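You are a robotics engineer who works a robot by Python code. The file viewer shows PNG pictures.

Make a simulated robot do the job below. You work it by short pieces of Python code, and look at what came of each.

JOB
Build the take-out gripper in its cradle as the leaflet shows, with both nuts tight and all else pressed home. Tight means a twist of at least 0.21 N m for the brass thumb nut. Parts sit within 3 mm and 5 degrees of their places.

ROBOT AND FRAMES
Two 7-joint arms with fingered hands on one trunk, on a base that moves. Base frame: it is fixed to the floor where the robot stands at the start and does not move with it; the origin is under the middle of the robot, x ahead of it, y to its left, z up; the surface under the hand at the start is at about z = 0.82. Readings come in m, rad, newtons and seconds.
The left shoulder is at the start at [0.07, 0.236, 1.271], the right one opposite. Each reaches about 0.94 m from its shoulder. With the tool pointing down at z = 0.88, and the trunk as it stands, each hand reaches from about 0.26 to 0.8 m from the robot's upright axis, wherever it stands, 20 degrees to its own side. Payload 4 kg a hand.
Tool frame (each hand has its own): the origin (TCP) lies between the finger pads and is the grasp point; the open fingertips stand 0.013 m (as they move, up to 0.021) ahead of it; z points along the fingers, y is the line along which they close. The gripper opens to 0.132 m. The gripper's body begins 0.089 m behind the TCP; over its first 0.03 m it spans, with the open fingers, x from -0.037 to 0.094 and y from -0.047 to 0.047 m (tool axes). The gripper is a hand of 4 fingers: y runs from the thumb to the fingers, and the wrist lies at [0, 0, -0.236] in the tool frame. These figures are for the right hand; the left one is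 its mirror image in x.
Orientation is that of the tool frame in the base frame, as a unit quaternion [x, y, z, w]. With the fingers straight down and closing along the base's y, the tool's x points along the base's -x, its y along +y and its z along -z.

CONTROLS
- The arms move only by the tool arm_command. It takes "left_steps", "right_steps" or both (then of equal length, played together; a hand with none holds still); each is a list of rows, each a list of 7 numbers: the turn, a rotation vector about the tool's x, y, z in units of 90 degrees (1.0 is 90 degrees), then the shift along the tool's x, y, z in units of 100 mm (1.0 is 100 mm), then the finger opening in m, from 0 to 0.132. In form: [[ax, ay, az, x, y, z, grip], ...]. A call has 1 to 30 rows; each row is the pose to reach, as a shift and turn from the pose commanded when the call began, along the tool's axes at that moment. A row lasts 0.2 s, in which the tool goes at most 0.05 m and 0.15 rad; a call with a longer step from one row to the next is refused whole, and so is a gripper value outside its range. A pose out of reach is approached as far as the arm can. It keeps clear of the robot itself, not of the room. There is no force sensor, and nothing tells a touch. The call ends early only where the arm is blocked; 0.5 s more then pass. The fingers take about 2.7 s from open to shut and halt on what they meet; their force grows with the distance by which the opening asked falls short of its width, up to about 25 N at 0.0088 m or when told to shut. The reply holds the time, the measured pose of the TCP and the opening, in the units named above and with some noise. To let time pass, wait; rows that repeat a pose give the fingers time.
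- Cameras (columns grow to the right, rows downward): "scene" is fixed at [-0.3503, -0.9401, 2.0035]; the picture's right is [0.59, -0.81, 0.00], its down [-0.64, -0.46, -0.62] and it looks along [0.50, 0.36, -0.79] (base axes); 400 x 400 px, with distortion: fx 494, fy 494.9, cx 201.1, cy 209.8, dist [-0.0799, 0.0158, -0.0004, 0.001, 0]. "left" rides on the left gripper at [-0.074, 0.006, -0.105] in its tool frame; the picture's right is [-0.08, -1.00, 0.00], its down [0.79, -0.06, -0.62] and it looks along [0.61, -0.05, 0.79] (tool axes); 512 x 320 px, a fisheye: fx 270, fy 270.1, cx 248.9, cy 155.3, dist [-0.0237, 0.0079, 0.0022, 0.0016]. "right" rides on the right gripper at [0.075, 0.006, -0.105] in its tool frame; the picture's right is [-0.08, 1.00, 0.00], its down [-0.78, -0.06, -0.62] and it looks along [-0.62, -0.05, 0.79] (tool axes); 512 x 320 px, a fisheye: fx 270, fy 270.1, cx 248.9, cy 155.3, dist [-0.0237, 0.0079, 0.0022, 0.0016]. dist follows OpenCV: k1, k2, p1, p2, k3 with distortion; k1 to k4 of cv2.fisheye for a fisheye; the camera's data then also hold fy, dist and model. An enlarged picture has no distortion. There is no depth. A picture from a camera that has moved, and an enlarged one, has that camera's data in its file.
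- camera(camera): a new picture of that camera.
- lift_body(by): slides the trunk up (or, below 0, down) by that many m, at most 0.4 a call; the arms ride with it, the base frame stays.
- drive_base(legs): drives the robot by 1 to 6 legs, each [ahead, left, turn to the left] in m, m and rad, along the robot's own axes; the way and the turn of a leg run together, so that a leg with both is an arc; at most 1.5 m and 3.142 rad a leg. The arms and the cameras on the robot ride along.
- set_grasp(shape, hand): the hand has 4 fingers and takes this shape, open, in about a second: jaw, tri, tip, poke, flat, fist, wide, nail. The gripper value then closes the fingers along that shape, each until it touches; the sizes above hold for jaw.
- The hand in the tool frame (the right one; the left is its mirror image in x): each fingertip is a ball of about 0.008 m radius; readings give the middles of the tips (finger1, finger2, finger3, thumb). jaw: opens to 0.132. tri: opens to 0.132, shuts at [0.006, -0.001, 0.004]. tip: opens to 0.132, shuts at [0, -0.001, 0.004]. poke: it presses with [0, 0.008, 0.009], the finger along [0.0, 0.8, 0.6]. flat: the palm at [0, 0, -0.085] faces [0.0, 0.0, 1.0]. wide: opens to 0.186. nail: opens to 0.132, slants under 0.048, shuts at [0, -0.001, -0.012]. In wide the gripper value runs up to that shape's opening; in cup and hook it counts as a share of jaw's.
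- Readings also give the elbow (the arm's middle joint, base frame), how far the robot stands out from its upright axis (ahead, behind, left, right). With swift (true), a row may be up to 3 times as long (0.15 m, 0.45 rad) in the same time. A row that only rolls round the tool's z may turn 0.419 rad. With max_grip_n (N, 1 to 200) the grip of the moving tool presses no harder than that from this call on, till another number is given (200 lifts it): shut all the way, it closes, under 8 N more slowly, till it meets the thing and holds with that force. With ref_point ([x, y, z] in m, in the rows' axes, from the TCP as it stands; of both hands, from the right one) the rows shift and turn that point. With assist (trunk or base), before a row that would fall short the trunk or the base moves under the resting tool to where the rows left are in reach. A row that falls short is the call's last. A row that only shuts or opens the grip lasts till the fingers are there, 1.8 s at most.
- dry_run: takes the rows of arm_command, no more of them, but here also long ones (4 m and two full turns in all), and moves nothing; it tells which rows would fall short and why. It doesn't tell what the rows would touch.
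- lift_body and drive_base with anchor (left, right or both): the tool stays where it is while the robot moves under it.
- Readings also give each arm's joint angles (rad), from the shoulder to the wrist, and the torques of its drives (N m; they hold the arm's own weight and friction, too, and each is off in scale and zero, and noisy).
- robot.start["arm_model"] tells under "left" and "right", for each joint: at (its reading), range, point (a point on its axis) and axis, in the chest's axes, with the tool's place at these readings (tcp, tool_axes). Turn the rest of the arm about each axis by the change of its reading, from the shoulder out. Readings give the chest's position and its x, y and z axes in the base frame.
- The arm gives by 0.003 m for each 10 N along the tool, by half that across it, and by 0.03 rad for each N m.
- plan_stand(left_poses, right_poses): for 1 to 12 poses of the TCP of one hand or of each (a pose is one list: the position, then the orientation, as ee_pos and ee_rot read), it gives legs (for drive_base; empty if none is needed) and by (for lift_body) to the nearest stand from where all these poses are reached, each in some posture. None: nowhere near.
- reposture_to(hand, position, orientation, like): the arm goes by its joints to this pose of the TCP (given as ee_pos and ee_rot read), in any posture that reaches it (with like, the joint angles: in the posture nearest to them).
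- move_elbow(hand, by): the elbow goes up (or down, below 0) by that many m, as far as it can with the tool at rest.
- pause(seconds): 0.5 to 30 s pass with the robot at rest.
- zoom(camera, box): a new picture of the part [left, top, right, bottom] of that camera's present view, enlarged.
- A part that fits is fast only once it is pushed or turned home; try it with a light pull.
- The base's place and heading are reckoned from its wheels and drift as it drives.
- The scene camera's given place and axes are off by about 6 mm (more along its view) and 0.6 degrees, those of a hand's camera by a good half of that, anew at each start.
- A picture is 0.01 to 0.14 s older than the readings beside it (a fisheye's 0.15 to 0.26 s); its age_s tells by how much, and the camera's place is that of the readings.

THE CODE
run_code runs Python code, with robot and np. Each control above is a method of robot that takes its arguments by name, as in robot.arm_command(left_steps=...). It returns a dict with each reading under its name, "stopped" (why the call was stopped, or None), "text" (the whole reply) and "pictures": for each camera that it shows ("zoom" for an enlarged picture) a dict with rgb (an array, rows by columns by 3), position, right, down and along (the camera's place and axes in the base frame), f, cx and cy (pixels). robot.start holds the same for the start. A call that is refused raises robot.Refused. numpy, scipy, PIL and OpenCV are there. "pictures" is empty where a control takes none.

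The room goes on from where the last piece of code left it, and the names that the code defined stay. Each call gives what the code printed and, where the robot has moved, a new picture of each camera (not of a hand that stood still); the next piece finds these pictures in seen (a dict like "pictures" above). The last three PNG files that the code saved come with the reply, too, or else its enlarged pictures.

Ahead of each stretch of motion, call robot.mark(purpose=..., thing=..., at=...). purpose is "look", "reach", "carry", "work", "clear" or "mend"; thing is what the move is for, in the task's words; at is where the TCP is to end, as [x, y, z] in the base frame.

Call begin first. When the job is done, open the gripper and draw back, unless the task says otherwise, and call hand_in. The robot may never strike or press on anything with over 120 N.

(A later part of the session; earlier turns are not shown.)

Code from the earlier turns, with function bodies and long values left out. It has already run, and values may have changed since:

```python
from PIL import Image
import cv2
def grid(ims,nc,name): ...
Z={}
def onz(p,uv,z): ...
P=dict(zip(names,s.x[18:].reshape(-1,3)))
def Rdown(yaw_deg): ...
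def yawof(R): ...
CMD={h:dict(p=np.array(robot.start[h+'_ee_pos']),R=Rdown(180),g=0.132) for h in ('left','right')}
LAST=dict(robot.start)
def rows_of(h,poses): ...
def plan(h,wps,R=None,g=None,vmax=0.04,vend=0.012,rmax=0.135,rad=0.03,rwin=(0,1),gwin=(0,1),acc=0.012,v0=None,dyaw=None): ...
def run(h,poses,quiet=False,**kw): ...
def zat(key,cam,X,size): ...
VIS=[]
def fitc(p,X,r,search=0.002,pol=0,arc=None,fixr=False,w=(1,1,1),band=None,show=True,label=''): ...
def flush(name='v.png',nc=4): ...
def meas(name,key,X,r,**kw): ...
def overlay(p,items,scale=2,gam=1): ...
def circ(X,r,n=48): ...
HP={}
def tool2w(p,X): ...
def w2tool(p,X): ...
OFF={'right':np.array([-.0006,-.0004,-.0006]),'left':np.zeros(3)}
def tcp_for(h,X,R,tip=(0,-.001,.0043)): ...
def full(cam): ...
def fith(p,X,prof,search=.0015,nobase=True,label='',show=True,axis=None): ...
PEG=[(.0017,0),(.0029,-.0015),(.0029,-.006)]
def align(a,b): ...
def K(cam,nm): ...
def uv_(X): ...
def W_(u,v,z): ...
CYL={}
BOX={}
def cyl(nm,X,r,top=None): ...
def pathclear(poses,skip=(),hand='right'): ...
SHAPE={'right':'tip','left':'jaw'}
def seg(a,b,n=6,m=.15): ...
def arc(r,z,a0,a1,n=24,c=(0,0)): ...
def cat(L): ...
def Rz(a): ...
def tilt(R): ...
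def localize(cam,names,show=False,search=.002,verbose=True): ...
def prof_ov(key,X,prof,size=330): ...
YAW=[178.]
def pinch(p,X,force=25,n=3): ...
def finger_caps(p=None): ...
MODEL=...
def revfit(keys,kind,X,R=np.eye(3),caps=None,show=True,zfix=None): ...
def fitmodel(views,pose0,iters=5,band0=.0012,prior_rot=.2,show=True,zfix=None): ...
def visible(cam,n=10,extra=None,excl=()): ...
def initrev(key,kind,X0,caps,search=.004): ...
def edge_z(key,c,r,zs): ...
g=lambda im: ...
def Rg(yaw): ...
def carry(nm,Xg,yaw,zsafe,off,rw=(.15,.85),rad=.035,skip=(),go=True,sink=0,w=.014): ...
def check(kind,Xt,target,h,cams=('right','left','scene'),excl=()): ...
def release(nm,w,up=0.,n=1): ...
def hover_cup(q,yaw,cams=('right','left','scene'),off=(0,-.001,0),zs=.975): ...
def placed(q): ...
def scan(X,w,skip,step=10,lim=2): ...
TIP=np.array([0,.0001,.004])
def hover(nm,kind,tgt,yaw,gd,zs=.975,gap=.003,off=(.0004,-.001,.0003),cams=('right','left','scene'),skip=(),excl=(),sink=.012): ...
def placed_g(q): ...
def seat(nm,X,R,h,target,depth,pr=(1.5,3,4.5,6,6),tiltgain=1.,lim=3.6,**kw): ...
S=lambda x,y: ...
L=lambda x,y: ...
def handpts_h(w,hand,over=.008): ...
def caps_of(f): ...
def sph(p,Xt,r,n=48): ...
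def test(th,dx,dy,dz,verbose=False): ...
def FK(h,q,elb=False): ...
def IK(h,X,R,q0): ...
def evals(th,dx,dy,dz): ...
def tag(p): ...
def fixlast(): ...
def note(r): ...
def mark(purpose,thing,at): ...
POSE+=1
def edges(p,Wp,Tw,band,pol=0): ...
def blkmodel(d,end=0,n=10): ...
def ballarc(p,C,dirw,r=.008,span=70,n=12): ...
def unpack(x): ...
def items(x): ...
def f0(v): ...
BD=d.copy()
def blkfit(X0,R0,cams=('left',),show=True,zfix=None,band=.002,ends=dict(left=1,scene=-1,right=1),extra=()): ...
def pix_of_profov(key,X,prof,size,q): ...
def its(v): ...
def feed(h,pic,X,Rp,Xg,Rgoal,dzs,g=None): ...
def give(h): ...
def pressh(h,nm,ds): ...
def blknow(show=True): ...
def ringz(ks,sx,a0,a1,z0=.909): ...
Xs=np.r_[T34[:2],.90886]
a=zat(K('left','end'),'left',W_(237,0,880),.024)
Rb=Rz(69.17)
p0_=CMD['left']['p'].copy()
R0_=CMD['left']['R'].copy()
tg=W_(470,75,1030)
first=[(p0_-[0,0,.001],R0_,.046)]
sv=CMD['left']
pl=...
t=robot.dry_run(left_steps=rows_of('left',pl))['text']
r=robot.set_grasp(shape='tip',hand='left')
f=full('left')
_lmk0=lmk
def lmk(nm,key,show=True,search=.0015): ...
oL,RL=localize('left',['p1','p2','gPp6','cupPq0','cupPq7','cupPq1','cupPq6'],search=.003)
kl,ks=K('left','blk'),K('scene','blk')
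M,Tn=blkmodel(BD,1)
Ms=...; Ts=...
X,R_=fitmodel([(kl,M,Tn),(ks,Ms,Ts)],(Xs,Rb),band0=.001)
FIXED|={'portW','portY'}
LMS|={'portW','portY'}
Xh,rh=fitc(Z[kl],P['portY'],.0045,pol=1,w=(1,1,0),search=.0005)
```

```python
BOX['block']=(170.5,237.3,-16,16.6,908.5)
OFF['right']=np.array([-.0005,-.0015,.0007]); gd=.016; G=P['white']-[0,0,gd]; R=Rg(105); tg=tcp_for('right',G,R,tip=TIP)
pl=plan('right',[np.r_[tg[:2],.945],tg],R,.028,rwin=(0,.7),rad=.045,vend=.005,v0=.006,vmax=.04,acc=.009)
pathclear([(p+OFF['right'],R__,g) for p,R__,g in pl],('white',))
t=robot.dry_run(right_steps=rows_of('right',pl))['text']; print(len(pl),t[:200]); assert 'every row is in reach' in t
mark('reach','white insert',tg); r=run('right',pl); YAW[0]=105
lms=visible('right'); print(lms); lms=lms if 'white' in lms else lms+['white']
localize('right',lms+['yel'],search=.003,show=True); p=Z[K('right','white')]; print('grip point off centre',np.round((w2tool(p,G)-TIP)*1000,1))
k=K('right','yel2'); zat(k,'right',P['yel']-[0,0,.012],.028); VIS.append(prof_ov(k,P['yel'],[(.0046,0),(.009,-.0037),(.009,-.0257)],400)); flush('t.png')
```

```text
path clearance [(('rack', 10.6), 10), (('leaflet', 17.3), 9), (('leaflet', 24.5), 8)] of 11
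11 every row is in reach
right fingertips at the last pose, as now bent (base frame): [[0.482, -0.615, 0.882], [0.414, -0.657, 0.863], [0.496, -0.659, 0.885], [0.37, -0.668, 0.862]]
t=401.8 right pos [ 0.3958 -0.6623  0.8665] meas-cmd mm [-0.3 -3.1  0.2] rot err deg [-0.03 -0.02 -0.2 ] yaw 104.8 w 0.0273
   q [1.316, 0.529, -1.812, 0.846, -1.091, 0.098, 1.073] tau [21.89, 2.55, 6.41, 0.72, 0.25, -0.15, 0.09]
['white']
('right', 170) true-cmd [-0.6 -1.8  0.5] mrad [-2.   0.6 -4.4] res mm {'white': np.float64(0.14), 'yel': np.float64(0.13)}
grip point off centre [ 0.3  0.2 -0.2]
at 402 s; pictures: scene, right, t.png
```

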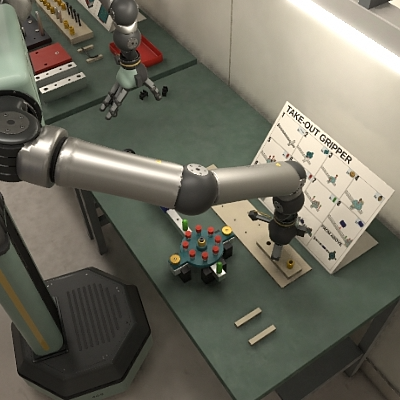

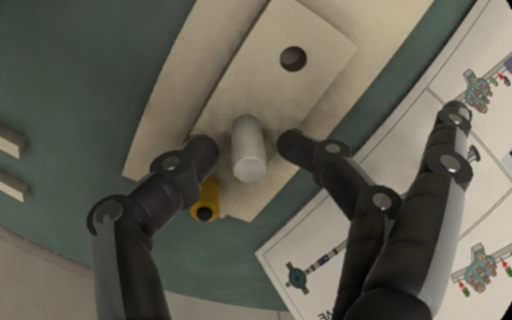

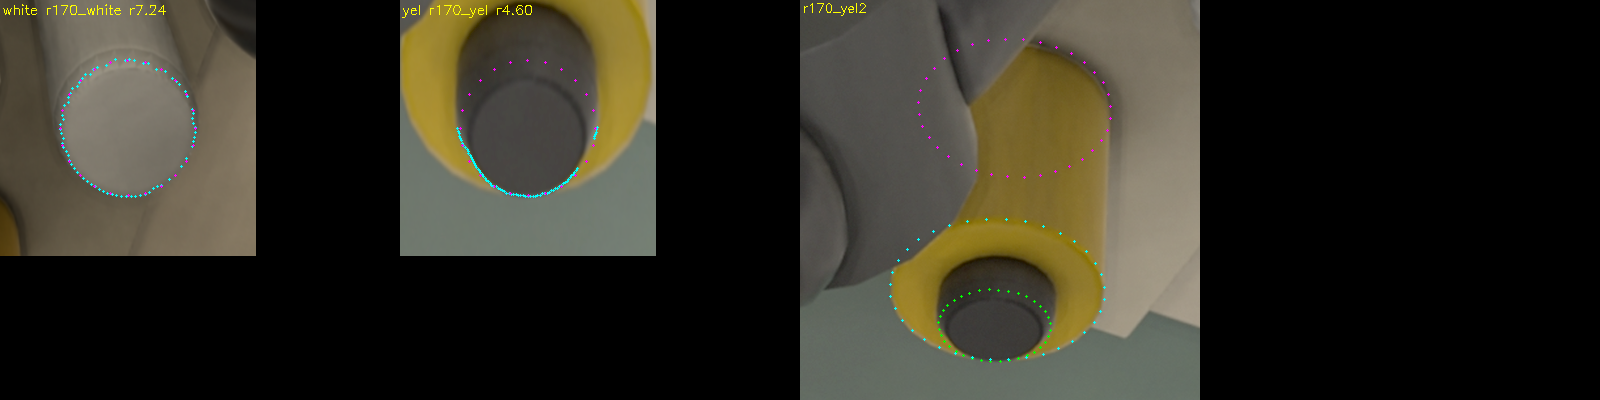

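```python
MODEL['yel']=dict(full=[(.0089,-.0037)],far=[(.004,0)],side=[(.009,-.005,-.024)],near=[(.009,-.0257)],h=.0257)
LEFTABS=(oL.copy(),RL.copy())
pinch(p,G,25); CYL.pop('white'); LMS.discard('white')
h=MODEL['white']['h']; Xg=P['portW']+[0,0,.015+h-gd]
pl=carry('white insert',Xg,105,.978,(.0005,-.001,.0003),go=False)
```

```text
t=403.7 right pos [ 0.3961 -0.662   0.8662] meas-cmd mm [ 0.  -2.8 -0.1] rot err deg [-0.04 -0.02 -0.04] yaw 105.0 w 0.0125
   q [1.316, 0.529, -1.812, 0.846, -1.091, 0.098, 1.072] tau [22.13, 3.05, 6.65, 0.24, 0.0, -0.15, 0.13]
shift [0. 0. 0.] [[0.0226, 0.0849, 0.0015], [-0.0006, 0.0118, 0.0052], [-0.0238, 0.0852, -0.0001], [0.0, -0.0141, 0.002]]
path clearance [(('leaflet', 22.1), 0), (('block', 25.5), 16), (('block', 31.8), 15)] of 17
18 rows: every row is in reach
right fingertips at the last pose, as now bent (base frame): [[0.418, -0.238, 0.951], [0.354, -0.279, 0.943], [0.43, -0.283, 0.952], [0.328, -0.285, 0.944]]
at 404 s; pictures: scene, right
```

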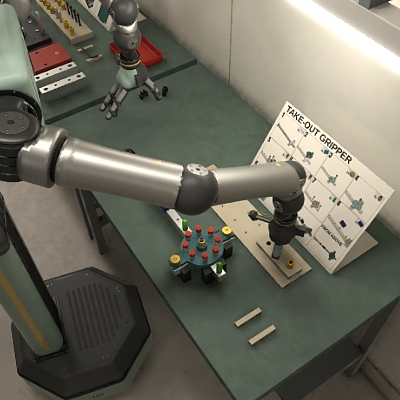

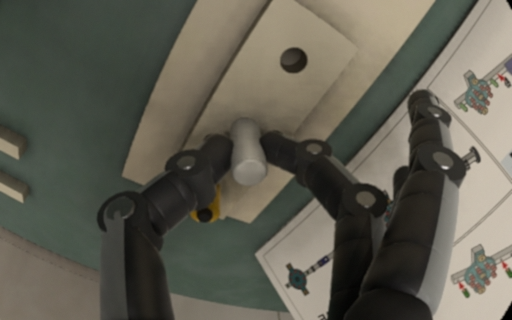

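```python
r=carry('white insert',Xg,105,.978,(.0005,-.001,.0003),sink=.015)
def look2(kind,Xt0,lmR,lmL,show=True,cams=('right','left')):
    o,Rt=localize('right',lmR,search=.002,verbose=True); OFF['right']=o-CMD['right']['p']
    localize('left',lmL,search=.0015,verbose=True)
    X0=tool2w(Z[K('right',lmR[0])],Xt0); c=X0-[0,0,MODEL[kind]['h']*.6]
    for cam in cams: zat(K(cam,'h'),cam,c,.032 if cam=='right' else .04)
    caps=finger_caps(Z[K('right','h')]); X1,R1=initrev(K('right','h'),kind,X0,caps)
    X,R=revfit([K('right','h')],kind,X1,R1,caps=caps,show=False,zfix=X0[2]); print('  hand camera alone',np.round(uv_(X),1),tilt(R))
    X,R=revfit([K(c,'h') for c in cams],kind,X,R,caps=caps,show=show)
    print('top',np.round(uv_(X),2),'in tool',np.round(w2tool(Z[K('right','h')],X)*1000,1),'lean',tilt(R)); return X,R
print(visible('right'),visible('left'))
for c in ('right','left'): f=full(c); VIS.append(cv2.resize(f['rgb'],None,fx=1.55,fy=1.55,interpolation=cv2.INTER_CUBIC))
for c in ('right','left'): VIS.append(cv2.resize(zat(K(c,'v'),c,P['portW']+[0,0,.018],.04),(600,600),interpolation=cv2.INTER_CUBIC))
flush('t.png',2)
```

```text
path clearance [(('leaflet', 22.1), 0), (('block', 25.5), 16), (('block', 31.8), 15)] of 17
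t=409.0 right pos [ 0.3433 -0.2805  0.9465] meas-cmd mm [-0.2 -1.8 -0.2] rot err deg [-0.03 -0.02 -0.2 ] yaw 104.8 w 0.0124
   q [1.497, 0.333, -1.911, 2.028, -1.229, -0.269, 2.37] tau [17.33, 0.22, 8.15, 2.83, 0.02, -0.21, 0.13]
[[0.0225, 0.0778, 0.0036], [-0.0006, 0.0118, 0.0052], [-0.0228, 0.0768, 0.0042], [0.0, -0.0141, 0.002]]
['portW'] ['p1', 'p2', 'portW']
at 409 s; pictures: scene, right, t.png
```

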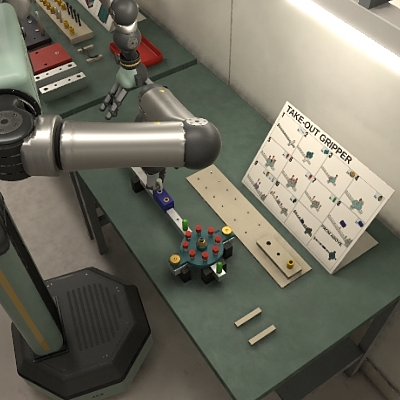

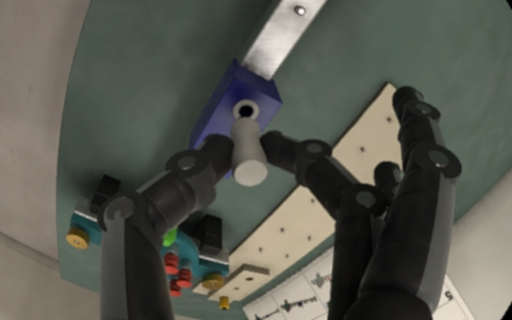

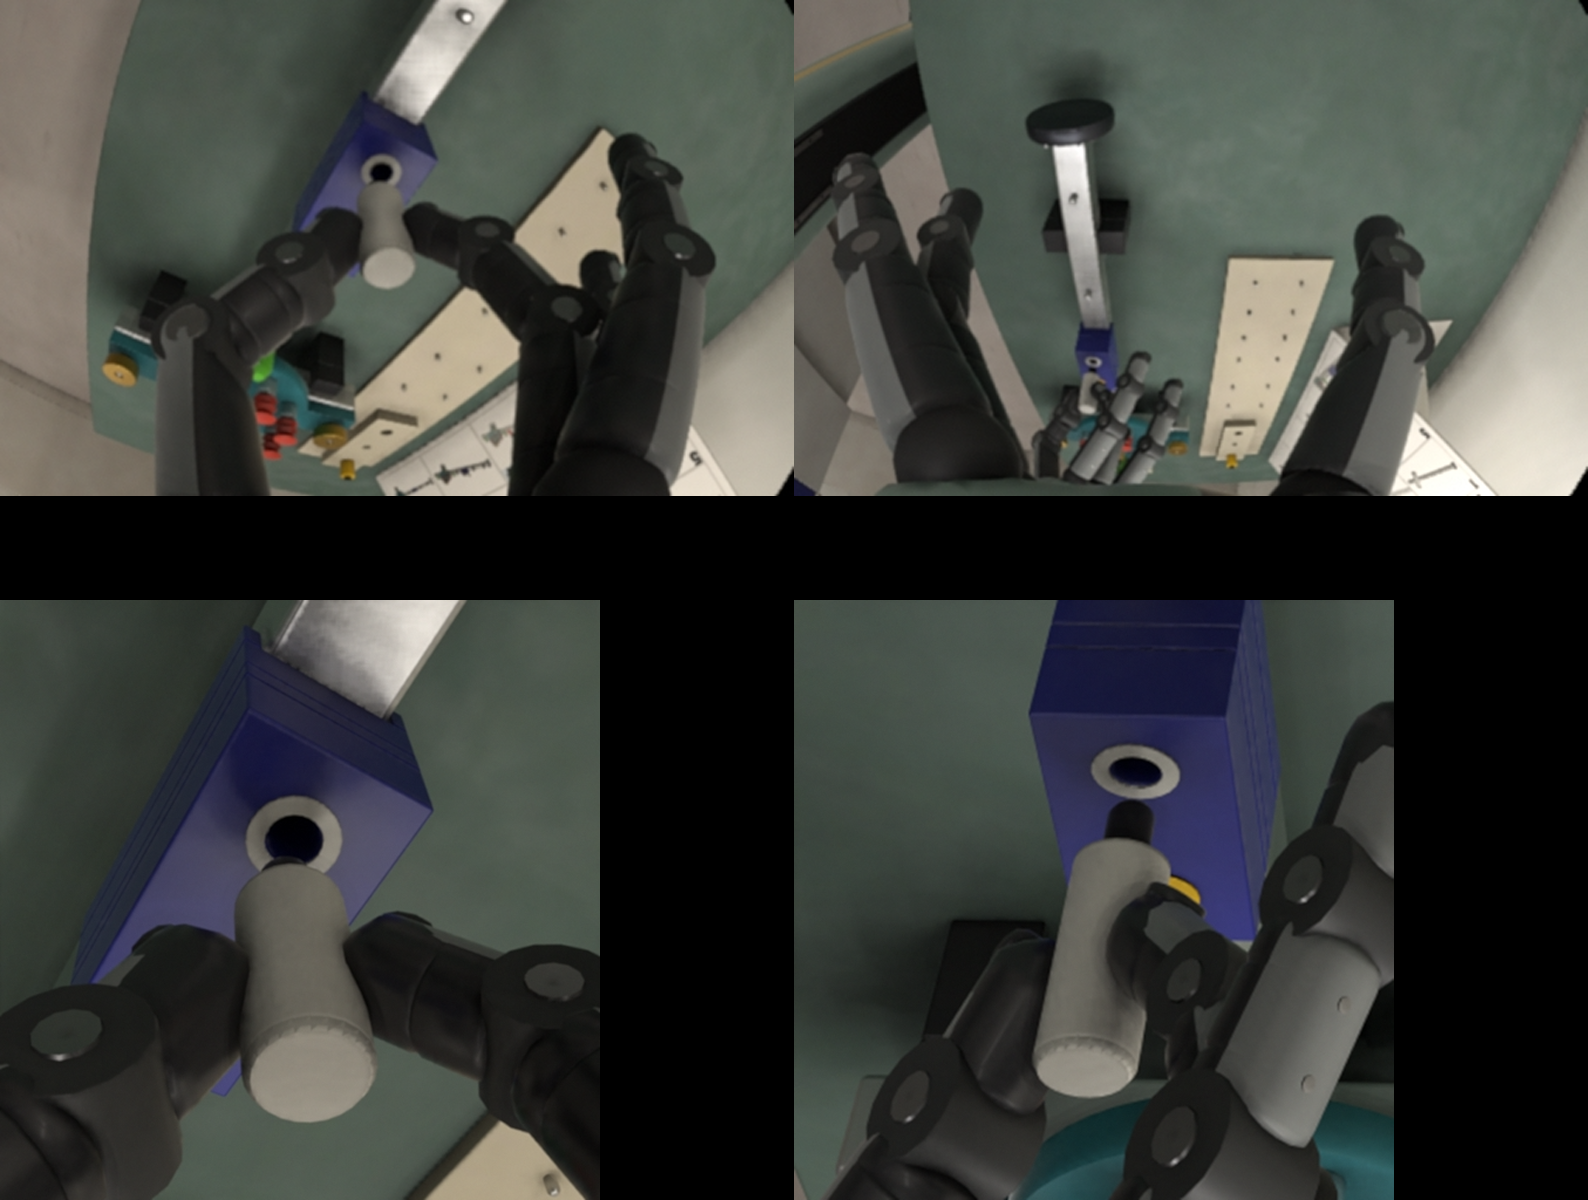

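```python
Xt0=np.array([0,.0005,.004-gd-.001])
# the ring is partly covered in the right view: use its near arc only
def lmk(nm,key,show=True,search=.0015):
    if nm.startswith('port'): meas(nm,key,P[nm],.00748,pol=-1,w=(1,1,0),fixr=True,search=search,show=show,arc=(55,305))
    else: _lmk0(nm,key,show,search)
X,R=look2('white',Xt0,['portW','p2'],['p1','p2','portW'])
h=MODEL['white']['h']; print('foot-port',np.round(uv_(X-R[:,2]*h)-uv_(P['portW']),2))
for c in ('right','left'):
    k=K(c,'h'); pts=np.concatenate([X+(circ(np.zeros(3),r_,30)+[0,0,-h-s_])@R.T for r_,s_ in ((.0037,.008),(.0027,.010))]); VIS.append(cv2.resize(overlay(Z[k],[(pts,(0,255,0)),(circ(P['portW'],.0044,30),(255,0,255))],2,gam=.5),(800,800)))
grid(VIS[:2],2,'a.png'); grid(VIS[2:],2,'t.png'); VIS.clear()
```

```text
('right', 173) true-cmd [ 0.1 -3.2 -0.5] mrad [-1.8  0.7 -2.1] res mm {'portW': np.float64(0.04), 'p2': np.float64(0.06)}
('left', 173) true-cmd [-0.9  2.6  0.1] mrad [-3.2  5.5 -4.2] res mm {'p1': np.float64(0.18), 'p2': np.float64(0.3), 'portW': np.float64(0.14)}
  hand camera alone [219.5   1.6 959.2] [ 1.5 -0.2]
top [220.2   1.1 959.8] in tool [ -0.7   1.3 -13.6] lean [1.3 0.7]
foot-port [-3.4  0.2 15.8]
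at 409 s; pictures: a.png, t.png
```

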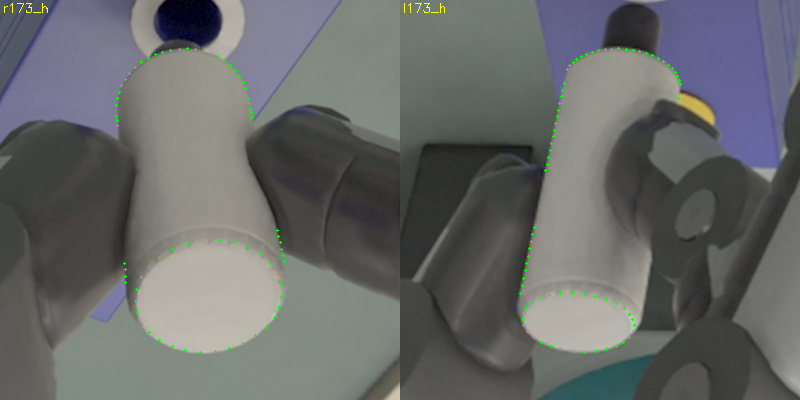

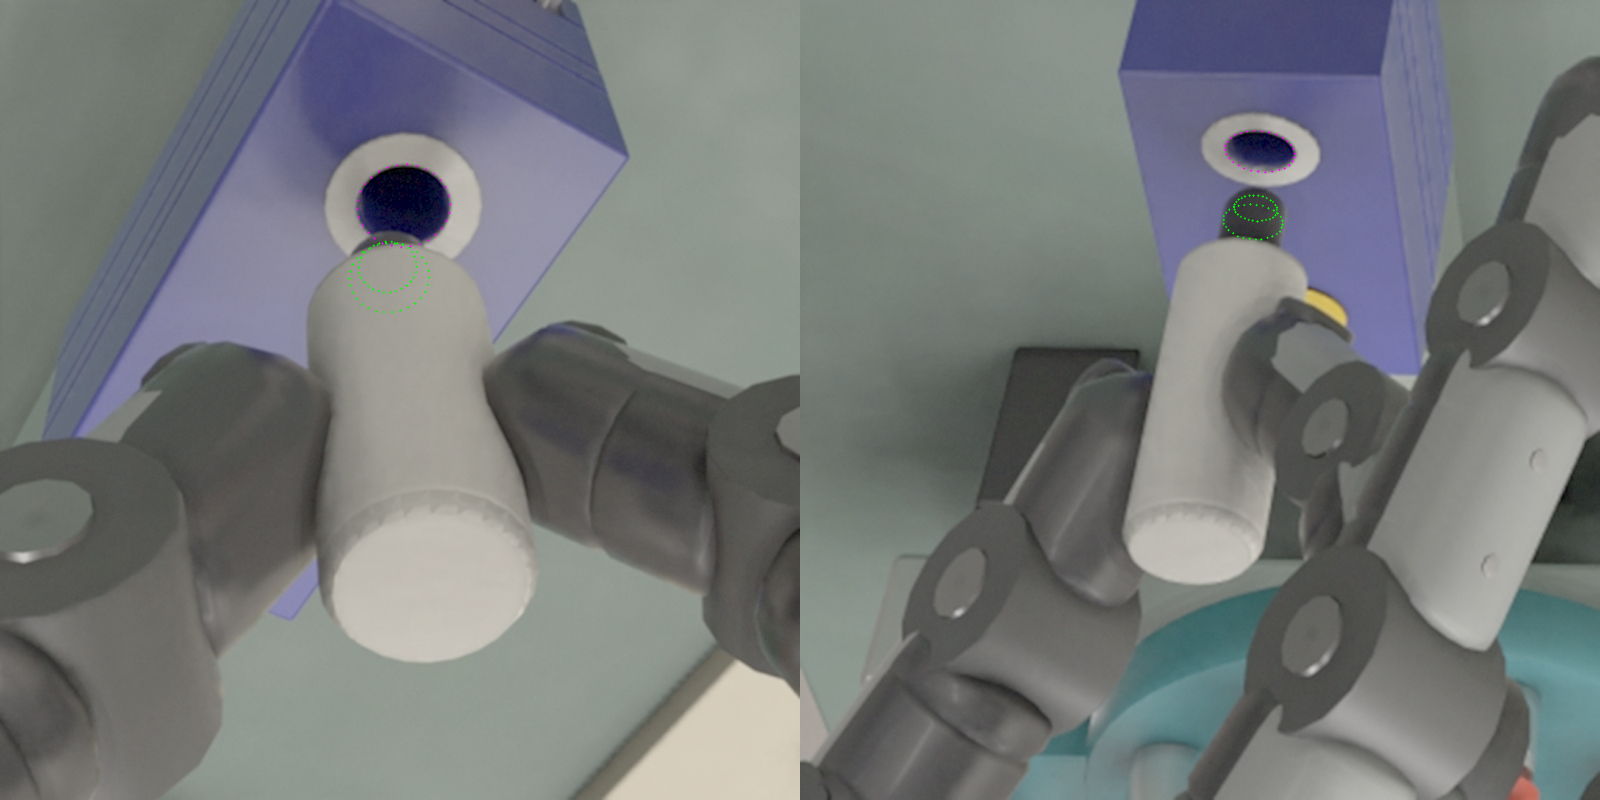

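```python
k=K('scene','h'); zat(k,'scene',P['portW']+[0,0,.02],.04)
pts=np.concatenate([X+(circ(np.zeros(3),r_,30)+[0,0,-s_])@R.T for r_,s_ in ((.0072,0),(.008,h),(.003,h+.0115))])
grid([cv2.resize(overlay(Z[k],it_,2,gam=.7),(800,800)) for it_ in ([(pts,(0,255,0)),(circ(P['portW'],.00748,30),(255,0,255)),(circ(P['portY'],.00748,30),(255,0,255))],[])],2,'t.png')
```

```text
at 409 s; pictures: t.png
```

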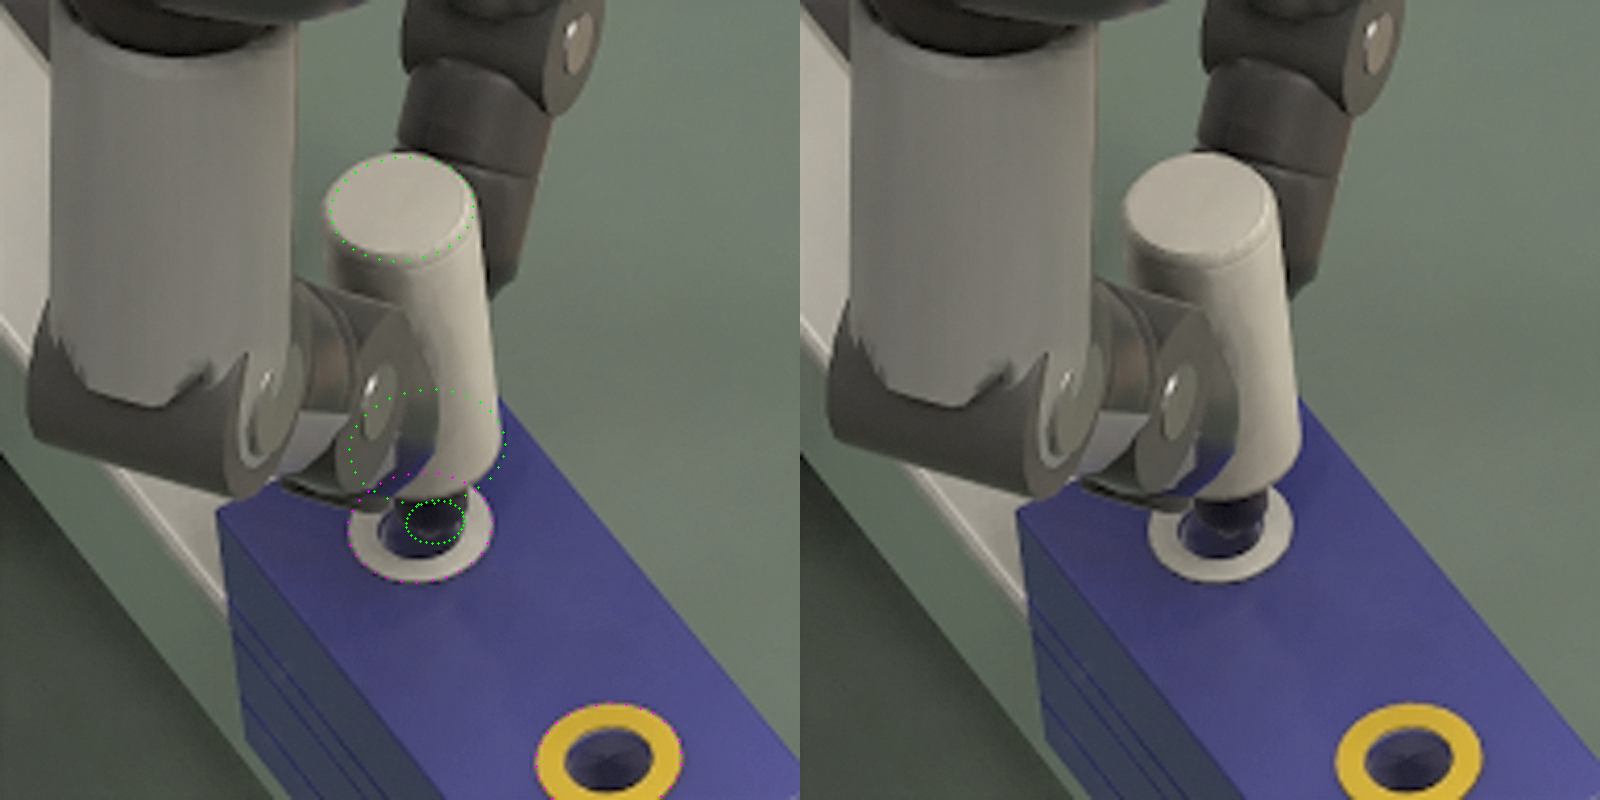

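```python
caps=finger_caps(Z[K('right','h')]); X,R=revfit([K(c,'h') for c in ('right','left','scene')],'white',X,R,caps=caps,show=False)
foot=X-R[:,2]*h; print('foot-port',np.round(uv_(foot)-uv_(P['portW']),2),tilt(R)); gap=(foot[2]-P['portW'][2])*1000
g0=give('right'); Rp=align(np.array([0,0,1.]),R[:,2])
r=feed('right',Z[K('right','h')],foot,Rp,P['portW'],np.eye(3),[.5,2,3.8,5.5,7.5,10,12.5,gap-1,gap+.3]); print('give',give('right')-g0)
if give('right')-g0<4: r=pressh('right','white insert',[2,4,5.5,7,7]); print('give',give('right')-g0)
def seatcheck(kind,Xt0,port,lmR,lmL,cams=('right','left','scene')):
    X,R=look2(kind,Xt0,lmR,lmL,cams=cams); print('foot-port',np.round(uv_(X-R[:,2]*MODEL[kind]['h'])-uv_(P[port]),2)); return X,R
k=K('left','v'); VIS.append(cv2.resize(np.clip(255*(zat(k,'left',P['portW']+[0,0,.012],.03)/255.)**.6,0,255).astype(np.uint8),(520,520),interpolation=cv2.INTER_CUBIC))
for c in ('right','scene'): VIS.append(cv2.resize(np.clip(255*(zat(K(c,'v'),c,P['portW']+[0,0,.012],.03)/255.)**.6,0,255).astype(np.uint8),(520,520),interpolation=cv2.INTER_CUBIC))
flush('t.png',3)
```

```text
foot-port [-3.2  0.1 16.2] [1.3 0.9]
correct [0.99 3.03 0.  ] turn [ 0.9 -1.3  0. ]
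t=410.9 right pos [ 0.3433 -0.2792  0.9309] meas-cmd mm [-0.7 -3.2  0.7] rot err deg [-0.25  0.28 -0.03] yaw 105.0 w 0.0119
   q [1.459, 0.346, -1.927, 2.014, -1.187, -0.318, 2.335] tau [16.48, -0.02, 8.17, 2.68, 0.26, -0.28, 0.11]
give 0.8705307329417433
t=412.0 right pos [ 0.3447 -0.2787  0.9297] meas-cmd mm [ 0.7 -2.7  6.5] rot err deg [-0.16  0.21  0.06] yaw 105.1 w 0.0122
   q [1.461, 0.34, -1.943, 2.005, -1.171, -0.319, 2.328] tau [13.49, 0.09, 5.43, 2.52, 0.48, -0.01, 0.16]
[[0.0234, 0.0773, 0.0038], [0.0006, 0.012, 0.0037], [-0.0228, 0.0768, 0.0042], [-0.0005, -0.014, 0.0015]]
give 6.670530732941771
at 412 s; pictures: scene, right, t.png
```

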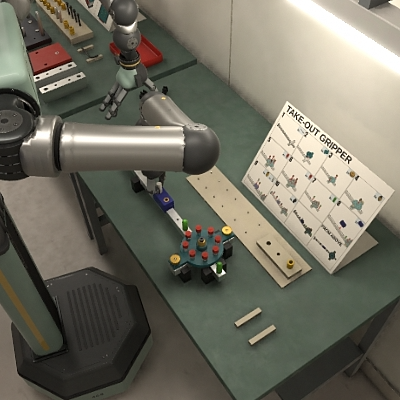

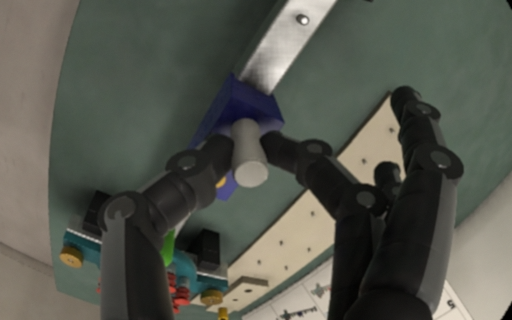

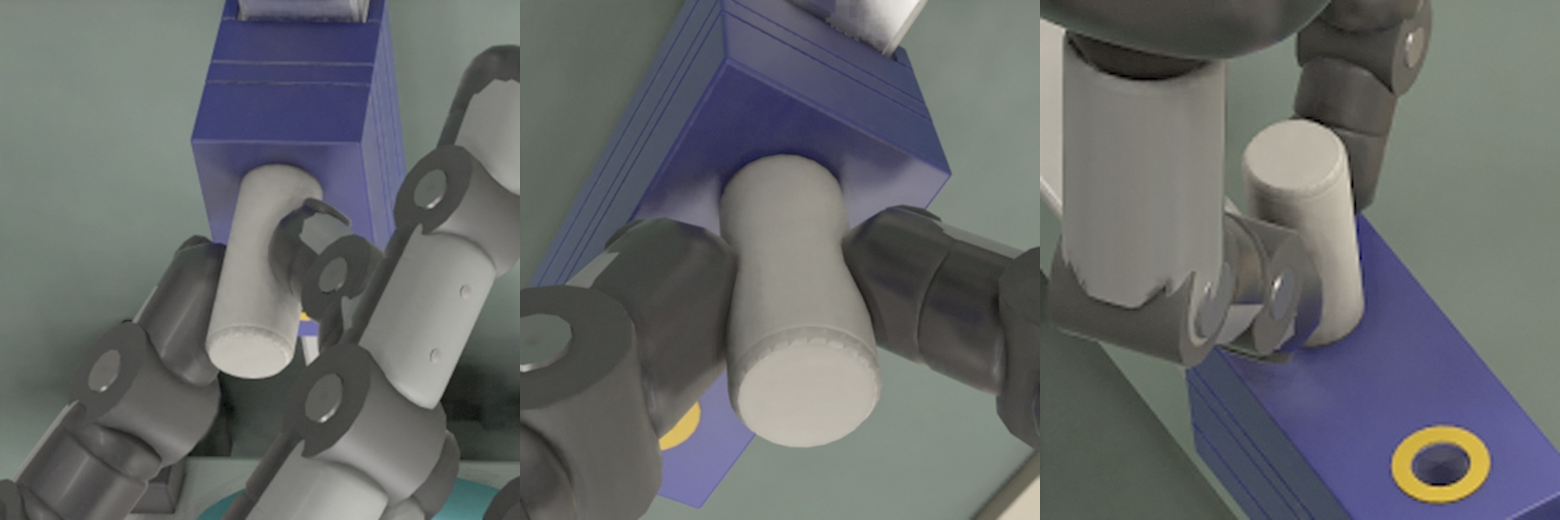

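```python
release('white insert',.028,up=.0065)
P['wP']=P['portW']+[0,0,.0355]; cyl('wP',P['wP'],8); LMS.discard('portW')
gd=.012; G=P['yel']-[0,0,gd]; OFF['right']=np.array([-.0006,-.0018,.0005]); R=Rg(105); tg=tcp_for('right',G,R,tip=TIP); p0_=CMD['right']['p'].copy(); s=CMD['right']['R'][:,1]*.001
pl=plan('right',[p0_+s+[0,0,.004],np.r_[(p0_+s)[:2],.982],np.r_[tg[:2],.955],tg],R,.030,rwin=(.15,.8),gwin=(.2,.6),rad=.03,vend=.005,v0=.004,vmax=.04,acc=.009)
pathclear([(p+([.0,-.002,0] if i<5 else OFF['right']),R__,g) for i,(p,R__,g) in enumerate(pl)],('yel',))
t=robot.dry_run(right_steps=rows_of('right',pl))['text']; print(len(pl),t[:200]); assert 'every row is in reach' in t
mark('reach','yellow insert',tg); r=run('right',pl)
localize('right',['yel'],search=.003,show=True); p=Z[K('right','yel')]
zat(K('right','h'),'right',P['yel']-[0,0,.012],.026); Xy,Ry=revfit([K('right','h')],'yel',P['yel'],np.eye(3),caps=finger_caps(p),zfix=P['yel'][2]); print(np.round((Xy-P['yel'])*1000,1),tilt(Ry))
G=Xy-[0,0,gd]; print('grip point off centre',np.round((w2tool(p,G)-TIP)*1000,1))
VIS.append(cv2.resize(zat(K('left','v'),'left',P['portW']+[0,0,.012],.04),(400,400))); flush('t.png')
```

```text
open 0.029 [[0.0229, 0.0995, -0.01], [0.0006, 0.0218, 0.0059], [-0.0238, 0.0991, -0.0092], [0.0006, -0.0236, 0.0025]]
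path clearance [(('rack', 4.3), 17), (('wP', 4.8), 0), (('wP', 5.1), 1)] of 18
18 every row is in reach
right fingertips at the last pose, as now bent (base frame): [[0.464, -0.662, 0.877], [0.396, -0.703, 0.857], [0.475, -0.706, 0.875], [0.351, -0.715, 0.856]]
t=418.4 right pos [ 0.3765 -0.7083  0.8612] meas-cmd mm [-1.9 -2.7  1. ] rot err deg [ 0.08  0.33 -0.13] yaw 104.9 w 0.0283
   q [1.36, 0.469, -2.093, 0.667, -0.958, 0.368, 1.072] tau [23.04, 2.19, 5.0, -1.33, 0.11, -0.17, 0.16]
('right', 177) true-cmd [-0.1 -2.1  0.3] mrad [ 1.3  3.8 -0.7] res mm {'yel': np.float64(0.05)}
[ 0.3 -0.5  0. ] [ 0.2 -0.1]
grip point off centre [-0.2 -0.2 -0.2]
at 418 s; pictures: scene, right, t.png
```

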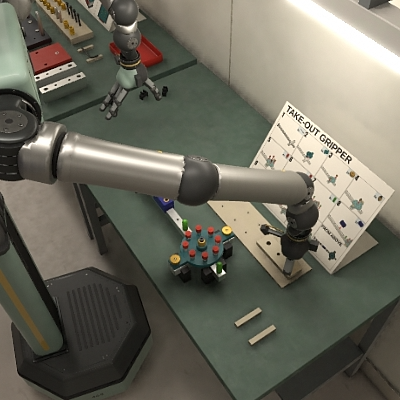

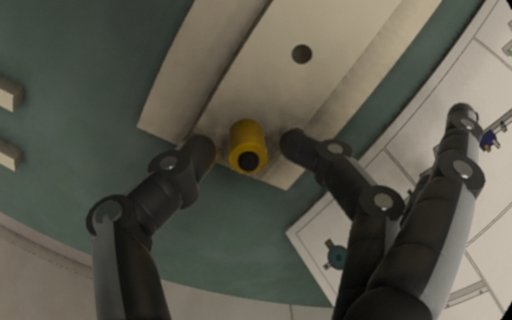

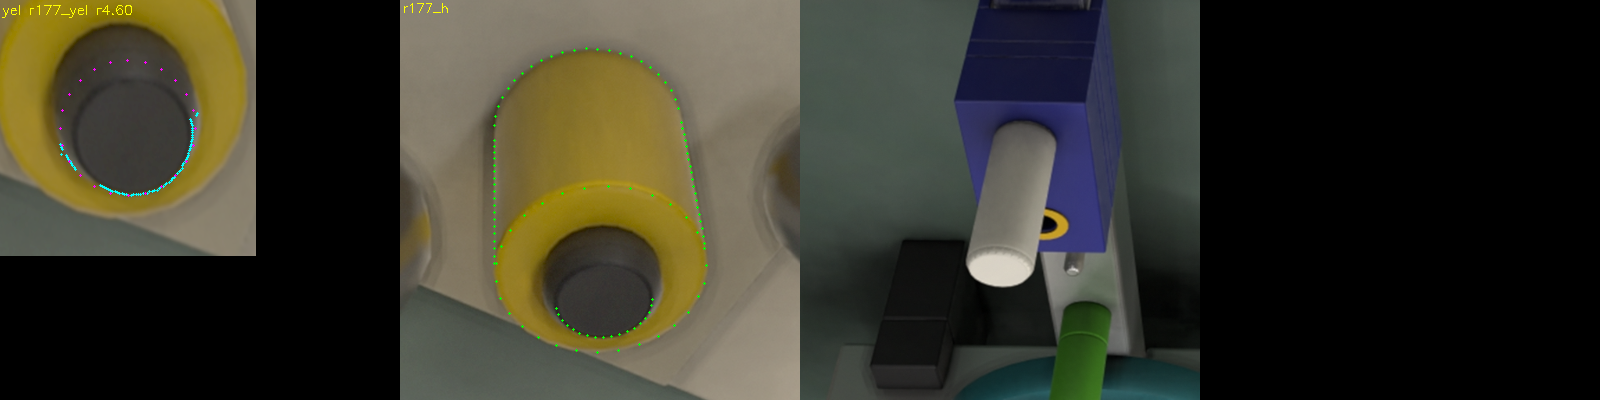

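```python
pinch(p,G,25); CYL.pop('yel'); h=MODEL['yel']['h']; Xg=P['portY']+[0,0,.016+h-gd]
pl=carry('yellow insert',Xg,105,.978,(-.0002,-.003,-.0002),go=False,w=.016)
assert LAST['right_gripper_width']>.011
r=carry('yellow insert',Xg,105,.978,(-.0002,-.003,-.0002),sink=.016,w=.016)
for c in ('right','left','scene'): VIS.append(cv2.resize(np.clip(255*(zat(K(c,'v'),c,P['portY']+[0,0,.015],.04)/255.)**.7,0,255).astype(np.uint8),(520,520),interpolation=cv2.INTER_CUBIC))
flush('t.png',3)
```

```text
t=420.3 right pos [ 0.378  -0.7078  0.8604] meas-cmd mm [-0.4 -2.2  0.2] rot err deg [ 0.08  0.32 -0.04] yaw 105.0 w 0.0146
   q [1.36, 0.466, -2.093, 0.663, -0.958, 0.37, 1.072] tau [22.66, 2.49, 4.76, -1.68, 0.14, -0.1, 0.16]
shift [-0. -0.  0.] [[0.023, 0.0881, -0.001], [-0.0002, 0.0142, 0.0036], [-0.0227, 0.0841, 0.0016], [0.0, -0.0143, 0.0026]]
path clearance [(('wP', 13.8), 16), (('wP', 14.9), 15), (('leaflet', 19.3), 0)] of 17
18 rows: every row is in reach
right fingertips at the last pose, as now bent (base frame): [[0.408, -0.271, 0.949], [0.343, -0.312, 0.939], [0.416, -0.316, 0.946], [0.316, -0.319, 0.939]]
path clearance [(('wP', 13.8), 16), (('wP', 14.9), 15), (('leaflet', 19.3), 0)] of 17
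t=425.4 right pos [ 0.3302 -0.3148  0.9439] meas-cmd mm [-0.6 -2.7  1.6] rot err deg [ 0.08  0.32 -0.04] yaw 105.0 w 0.0146
   q [1.487, 0.44, -1.929, 2.046, -1.203, -0.284, 2.272] tau [16.97, 0.5, 7.9, 2.92, 0.1, -0.29, 0.13]
[[0.0239, 0.0849, 0.002], [-0.0002, 0.0142, 0.0036], [-0.0234, 0.0781, 0.0041], [0.0, -0.0143, 0.0026]]
at 425 s; pictures: scene, right, t.png
```

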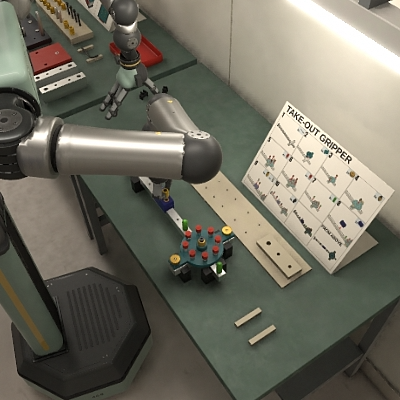

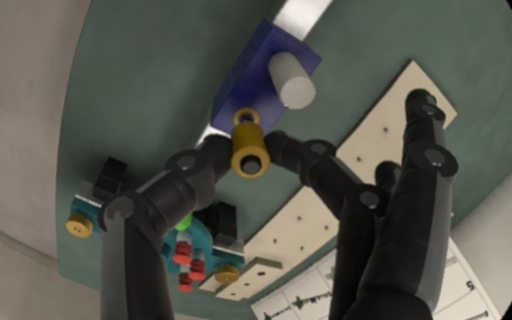

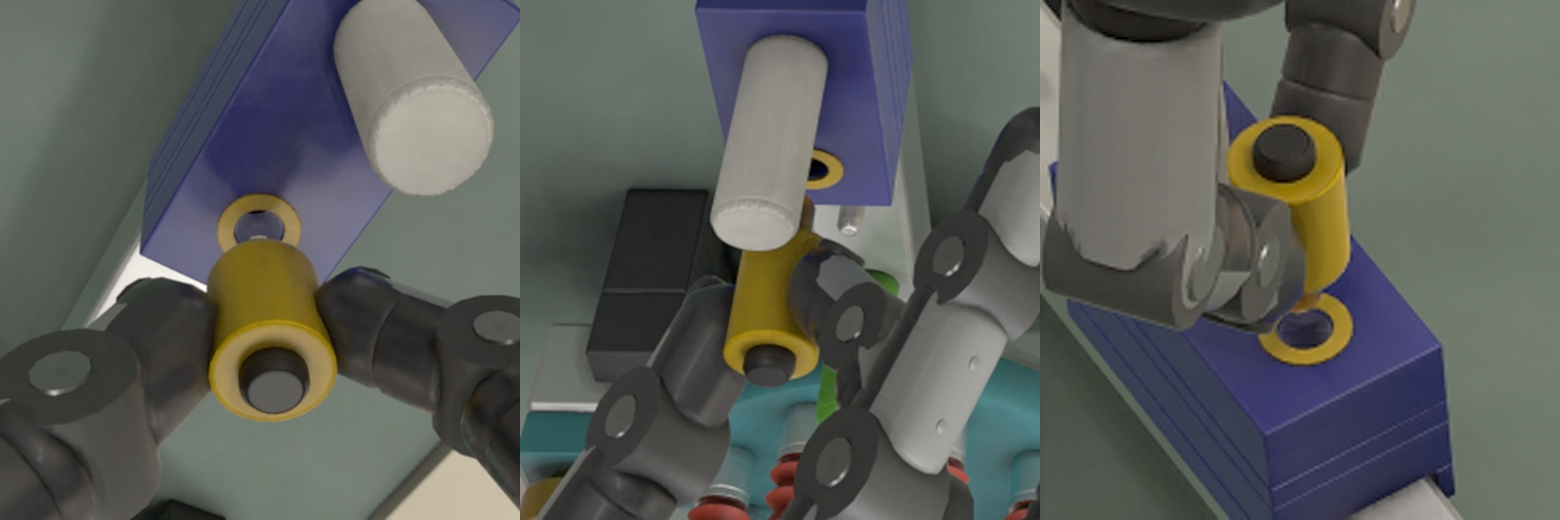

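```python
_lmk1=lmk
def lmk(nm,key,show=True,search=.0015):
    if nm=='wP': meas(nm,key,P[nm],.0072,pol=-1,search=search,show=show)
    else: _lmk1(nm,key,show,search)
FIXED.add('wP'); Xt0=np.array([0,.0005,.004-gd-.001])
localize('right',['portY','wP','cupPq0','cupPq1'],search=.002,show=True); f=Z[K('right','portY')]
X0=tool2w(f,Xt0); caps=finger_caps(f)
for c in ('right','scene'): zat(K(c,'h'),c,X0-[0,0,.018],.03)
X1,R1=initrev(K('right','h'),'yel',X0,caps); X,R=revfit([K('right','h')],'yel',X1,R1,caps=caps,show=False,zfix=X0[2]); print('hand alone',np.round(uv_(X),1),tilt(R))
X,R=revfit([K('right','h'),K('scene','h')],'yel',X,R,caps=caps); foot=X-R[:,2]*h
print('top',np.round(uv_(X),2),'in tool',np.round(w2tool(f,X)*1000,1),'lean',tilt(R),'foot-port',np.round(uv_(foot)-uv_(P['portY']),2))
pts=np.concatenate([X+(circ(np.zeros(3),r_,30)+[0,0,-s_])@R.T for r_,s_ in ((.003,h+.0115),)])
for c in ('right','scene'): VIS.append(cv2.resize(overlay(Z[K(c,'h')],[(pts,(0,255,0)),(circ(P['portY'],.00748,30),(255,0,255))],1,gam=.7),(400,400)))
flush('t.png')
```

```text
('right', 180) true-cmd [-1. -2.  0.] mrad [0.8 4.4 1.8] res mm {'portY': np.float64(0.07), 'wP': np.float64(0.13), 'cupPq0': np.float64(0.14), 'cupPq1': np.float64(0.09)}
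hand alone [184.5   0.9 951.4] [ 1.5 -1.1]
top [185.6   0.2 952.7] in tool [ -0.6   1.6 -10.2] lean [1.3 0.2] foot-port [ 0.2 -0.7 18.6]
at 425 s; pictures: t.png
```

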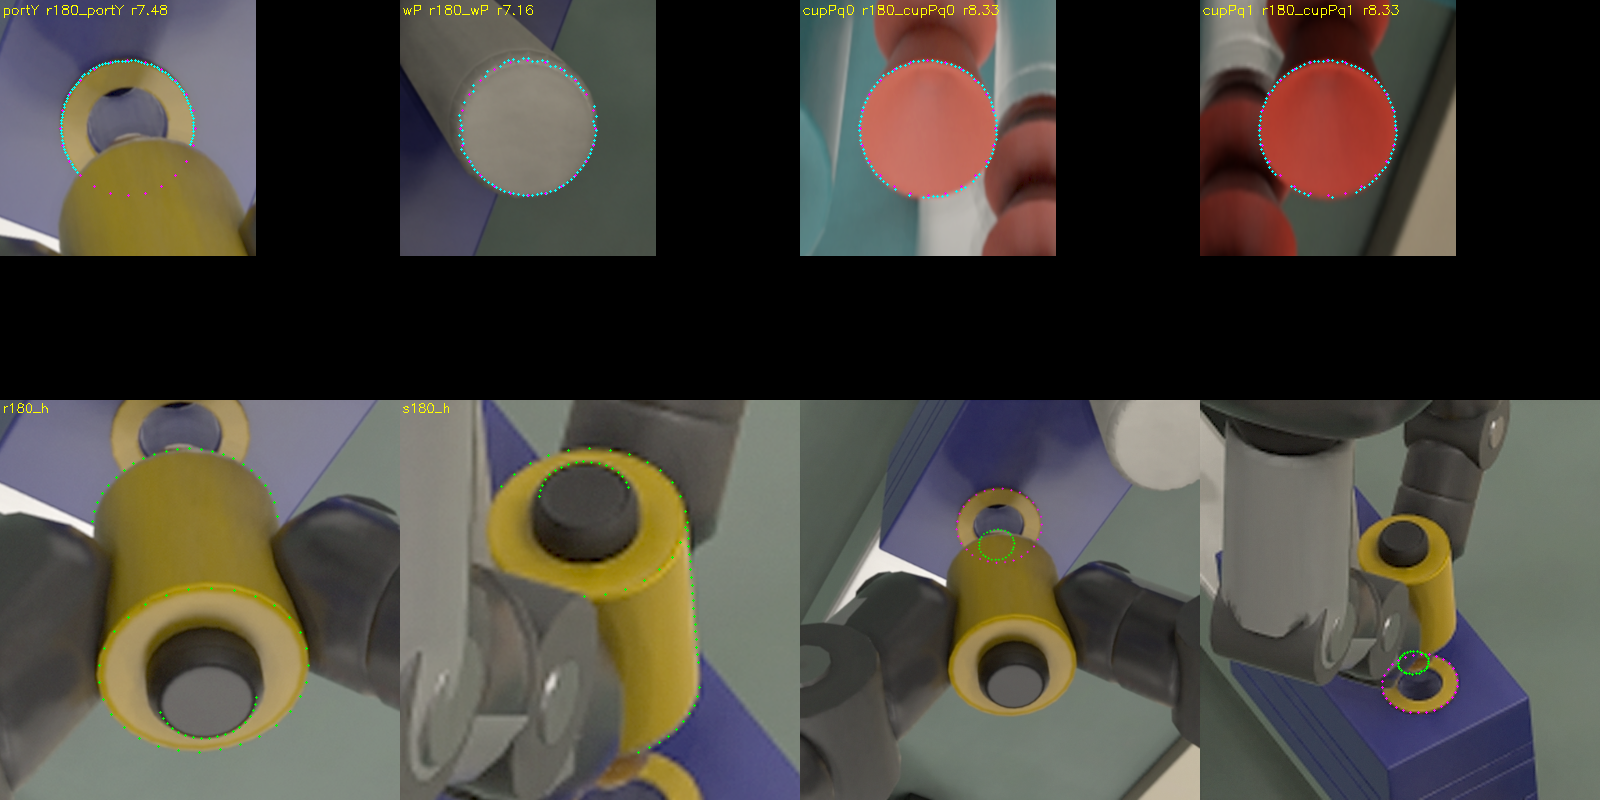

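```python
gap=(foot[2]-P['portY'][2])*1000; g0=give('right')-.7; Rp=align(np.array([0,0,1.]),R[:,2])
r=feed('right',Z[K('right','h')],foot,Rp,P['portY'],np.eye(3),[1.5,4,6.5,8.5,11,13.5,16,gap-.5]); print('give',give('right')-g0)
if give('right')-g0<4: r=pressh('right','yellow insert',[2,4,6,7.5,7.5]); print('give',give('right')-g0)
for c in ('right','left','scene'): VIS.append(cv2.resize(np.clip(255*(zat(K(c,'v'),c,P['portY']+[0,0,.01],.03)/255.)**.7,0,255).astype(np.uint8),(520,520),interpolation=cv2.INTER_CUBIC))
for c in ('scene',): VIS.append(prof_ov(K(c,'v'),P['portY'],[(.009,0),(.0089,.022),(.004,.0257)],520))
flush('t.png',2)
```

```text
correct [ 0.62 -0.44  0.  ] turn [ 0.2 -1.3  0. ]
t=427.3 right pos [ 0.3301 -0.3154  0.9242] meas-cmd mm [-1.  -2.8 -0.1] rot err deg [-0.03  0.07  0.05] yaw 105.0 w 0.0146
   q [1.447, 0.452, -1.948, 2.026, -1.157, -0.342, 2.229] tau [16.98, 1.25, 7.94, 2.38, 0.25, -0.57, 0.08]
give -0.9576166964711315
t=428.6 right pos [ 0.331  -0.3135  0.9213] meas-cmd mm [-0.1 -0.9  4.5] rot err deg [-0.17 -0.11  0.04] yaw 105.0 w 0.0153
   q [1.454, 0.447, -1.965, 2.021, -1.141, -0.34, 2.227] tau [13.8, 1.2, 4.86, 0.98, 0.38, -0.68, 0.15]
[[0.0239, 0.0849, 0.002], [-0.0002, 0.0142, 0.0036], [-0.0234, 0.0781, 0.0041], [-0.0004, -0.0146, 0.0014]]
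give 3.6423833035288062
at 429 s; pictures: scene, right, t.png
```

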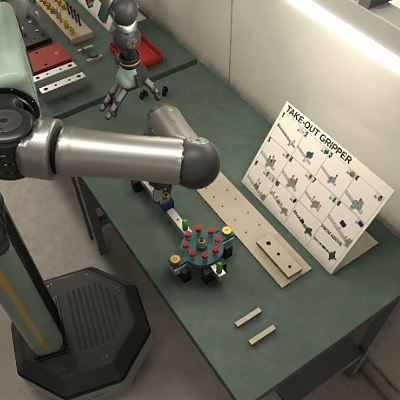

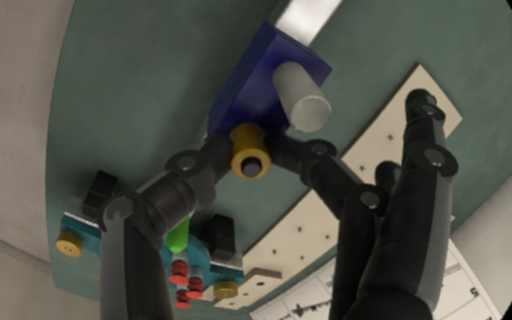

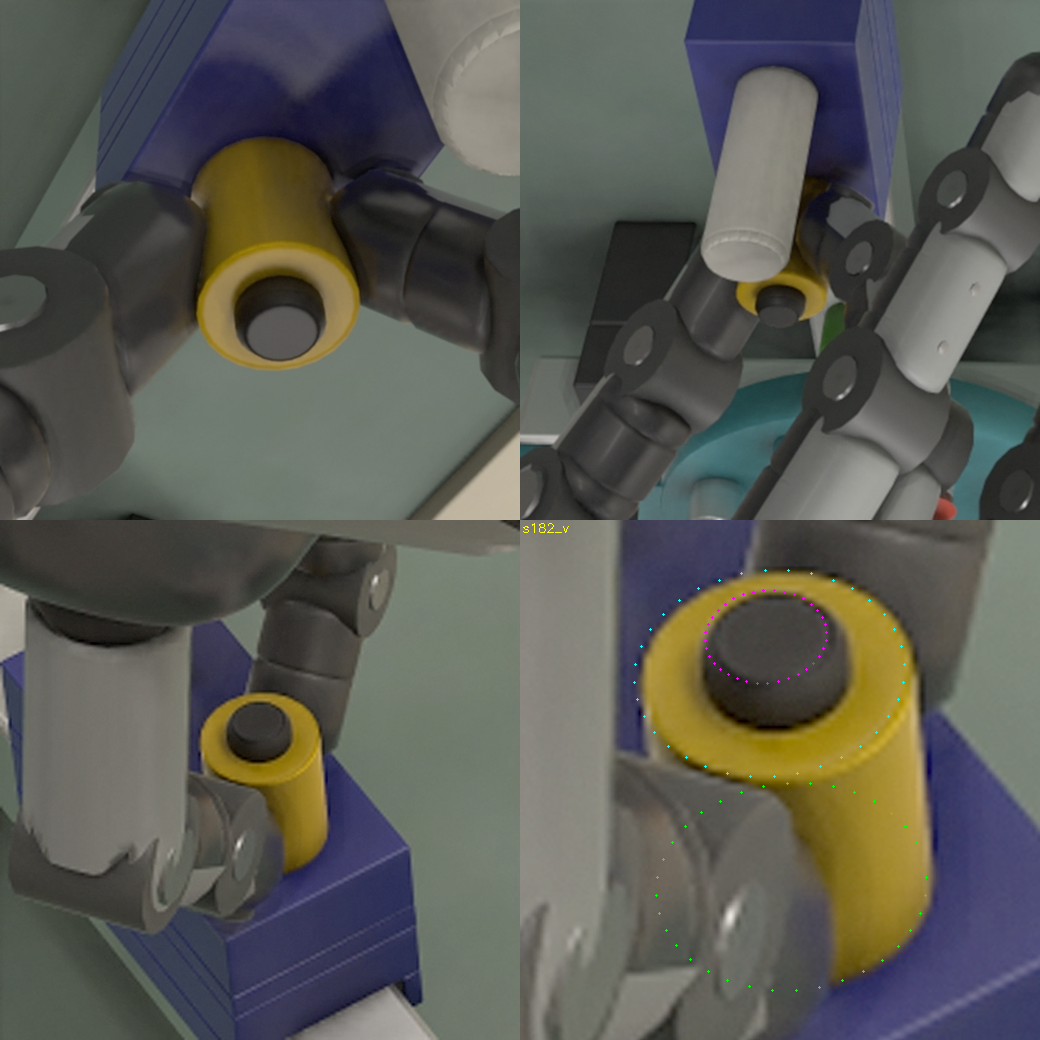

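```python
kb=K('scene','v'); 
r=pressh('right','yellow insert',[1.5,2.8,2.8]); print('give',give('right'))
ka=K('scene','v'); zat(ka,'scene',P['portY']+[0,0,.01],.03)
for k in (kb,ka):
    Xq,_=fitc(Z[k],P['portY']+[0,0,.022],.0089,pol=-1,w=(1,1,0),arc=(-100,60),fixr=True,search=.001,show=False); print(k,np.round(uv_(Xq)-uv_(P['portY']),2))
VIS.append(prof_ov(ka,P['portY'],[(.009,0),(.0089,.022),(.004,.0257)],520)); flush('t.png',1)
```

```text
t=429.3 right pos [ 0.3307 -0.3133  0.9208] meas-cmd mm [-0.4 -0.7  6.8] rot err deg [ 0.01 -0.25  0.04] yaw 105.0 w 0.0163
   q [1.452, 0.447, -1.965, 2.019, -1.14, -0.344, 2.225] tau [11.65, 0.77, 3.53, 1.11, 0.5, -0.51, 0.12]
[[0.0239, 0.0849, 0.002], [-0.0002, 0.0142, 0.0036], [-0.0234, 0.0781, 0.0041], [-0.0004, -0.0146, 0.0014]]
give 6.814068506172943
s182_v [-0.5  0.3 22. ]
s183_v [-0.4  0.2 22. ]
at 429 s; pictures: scene, t.png
```

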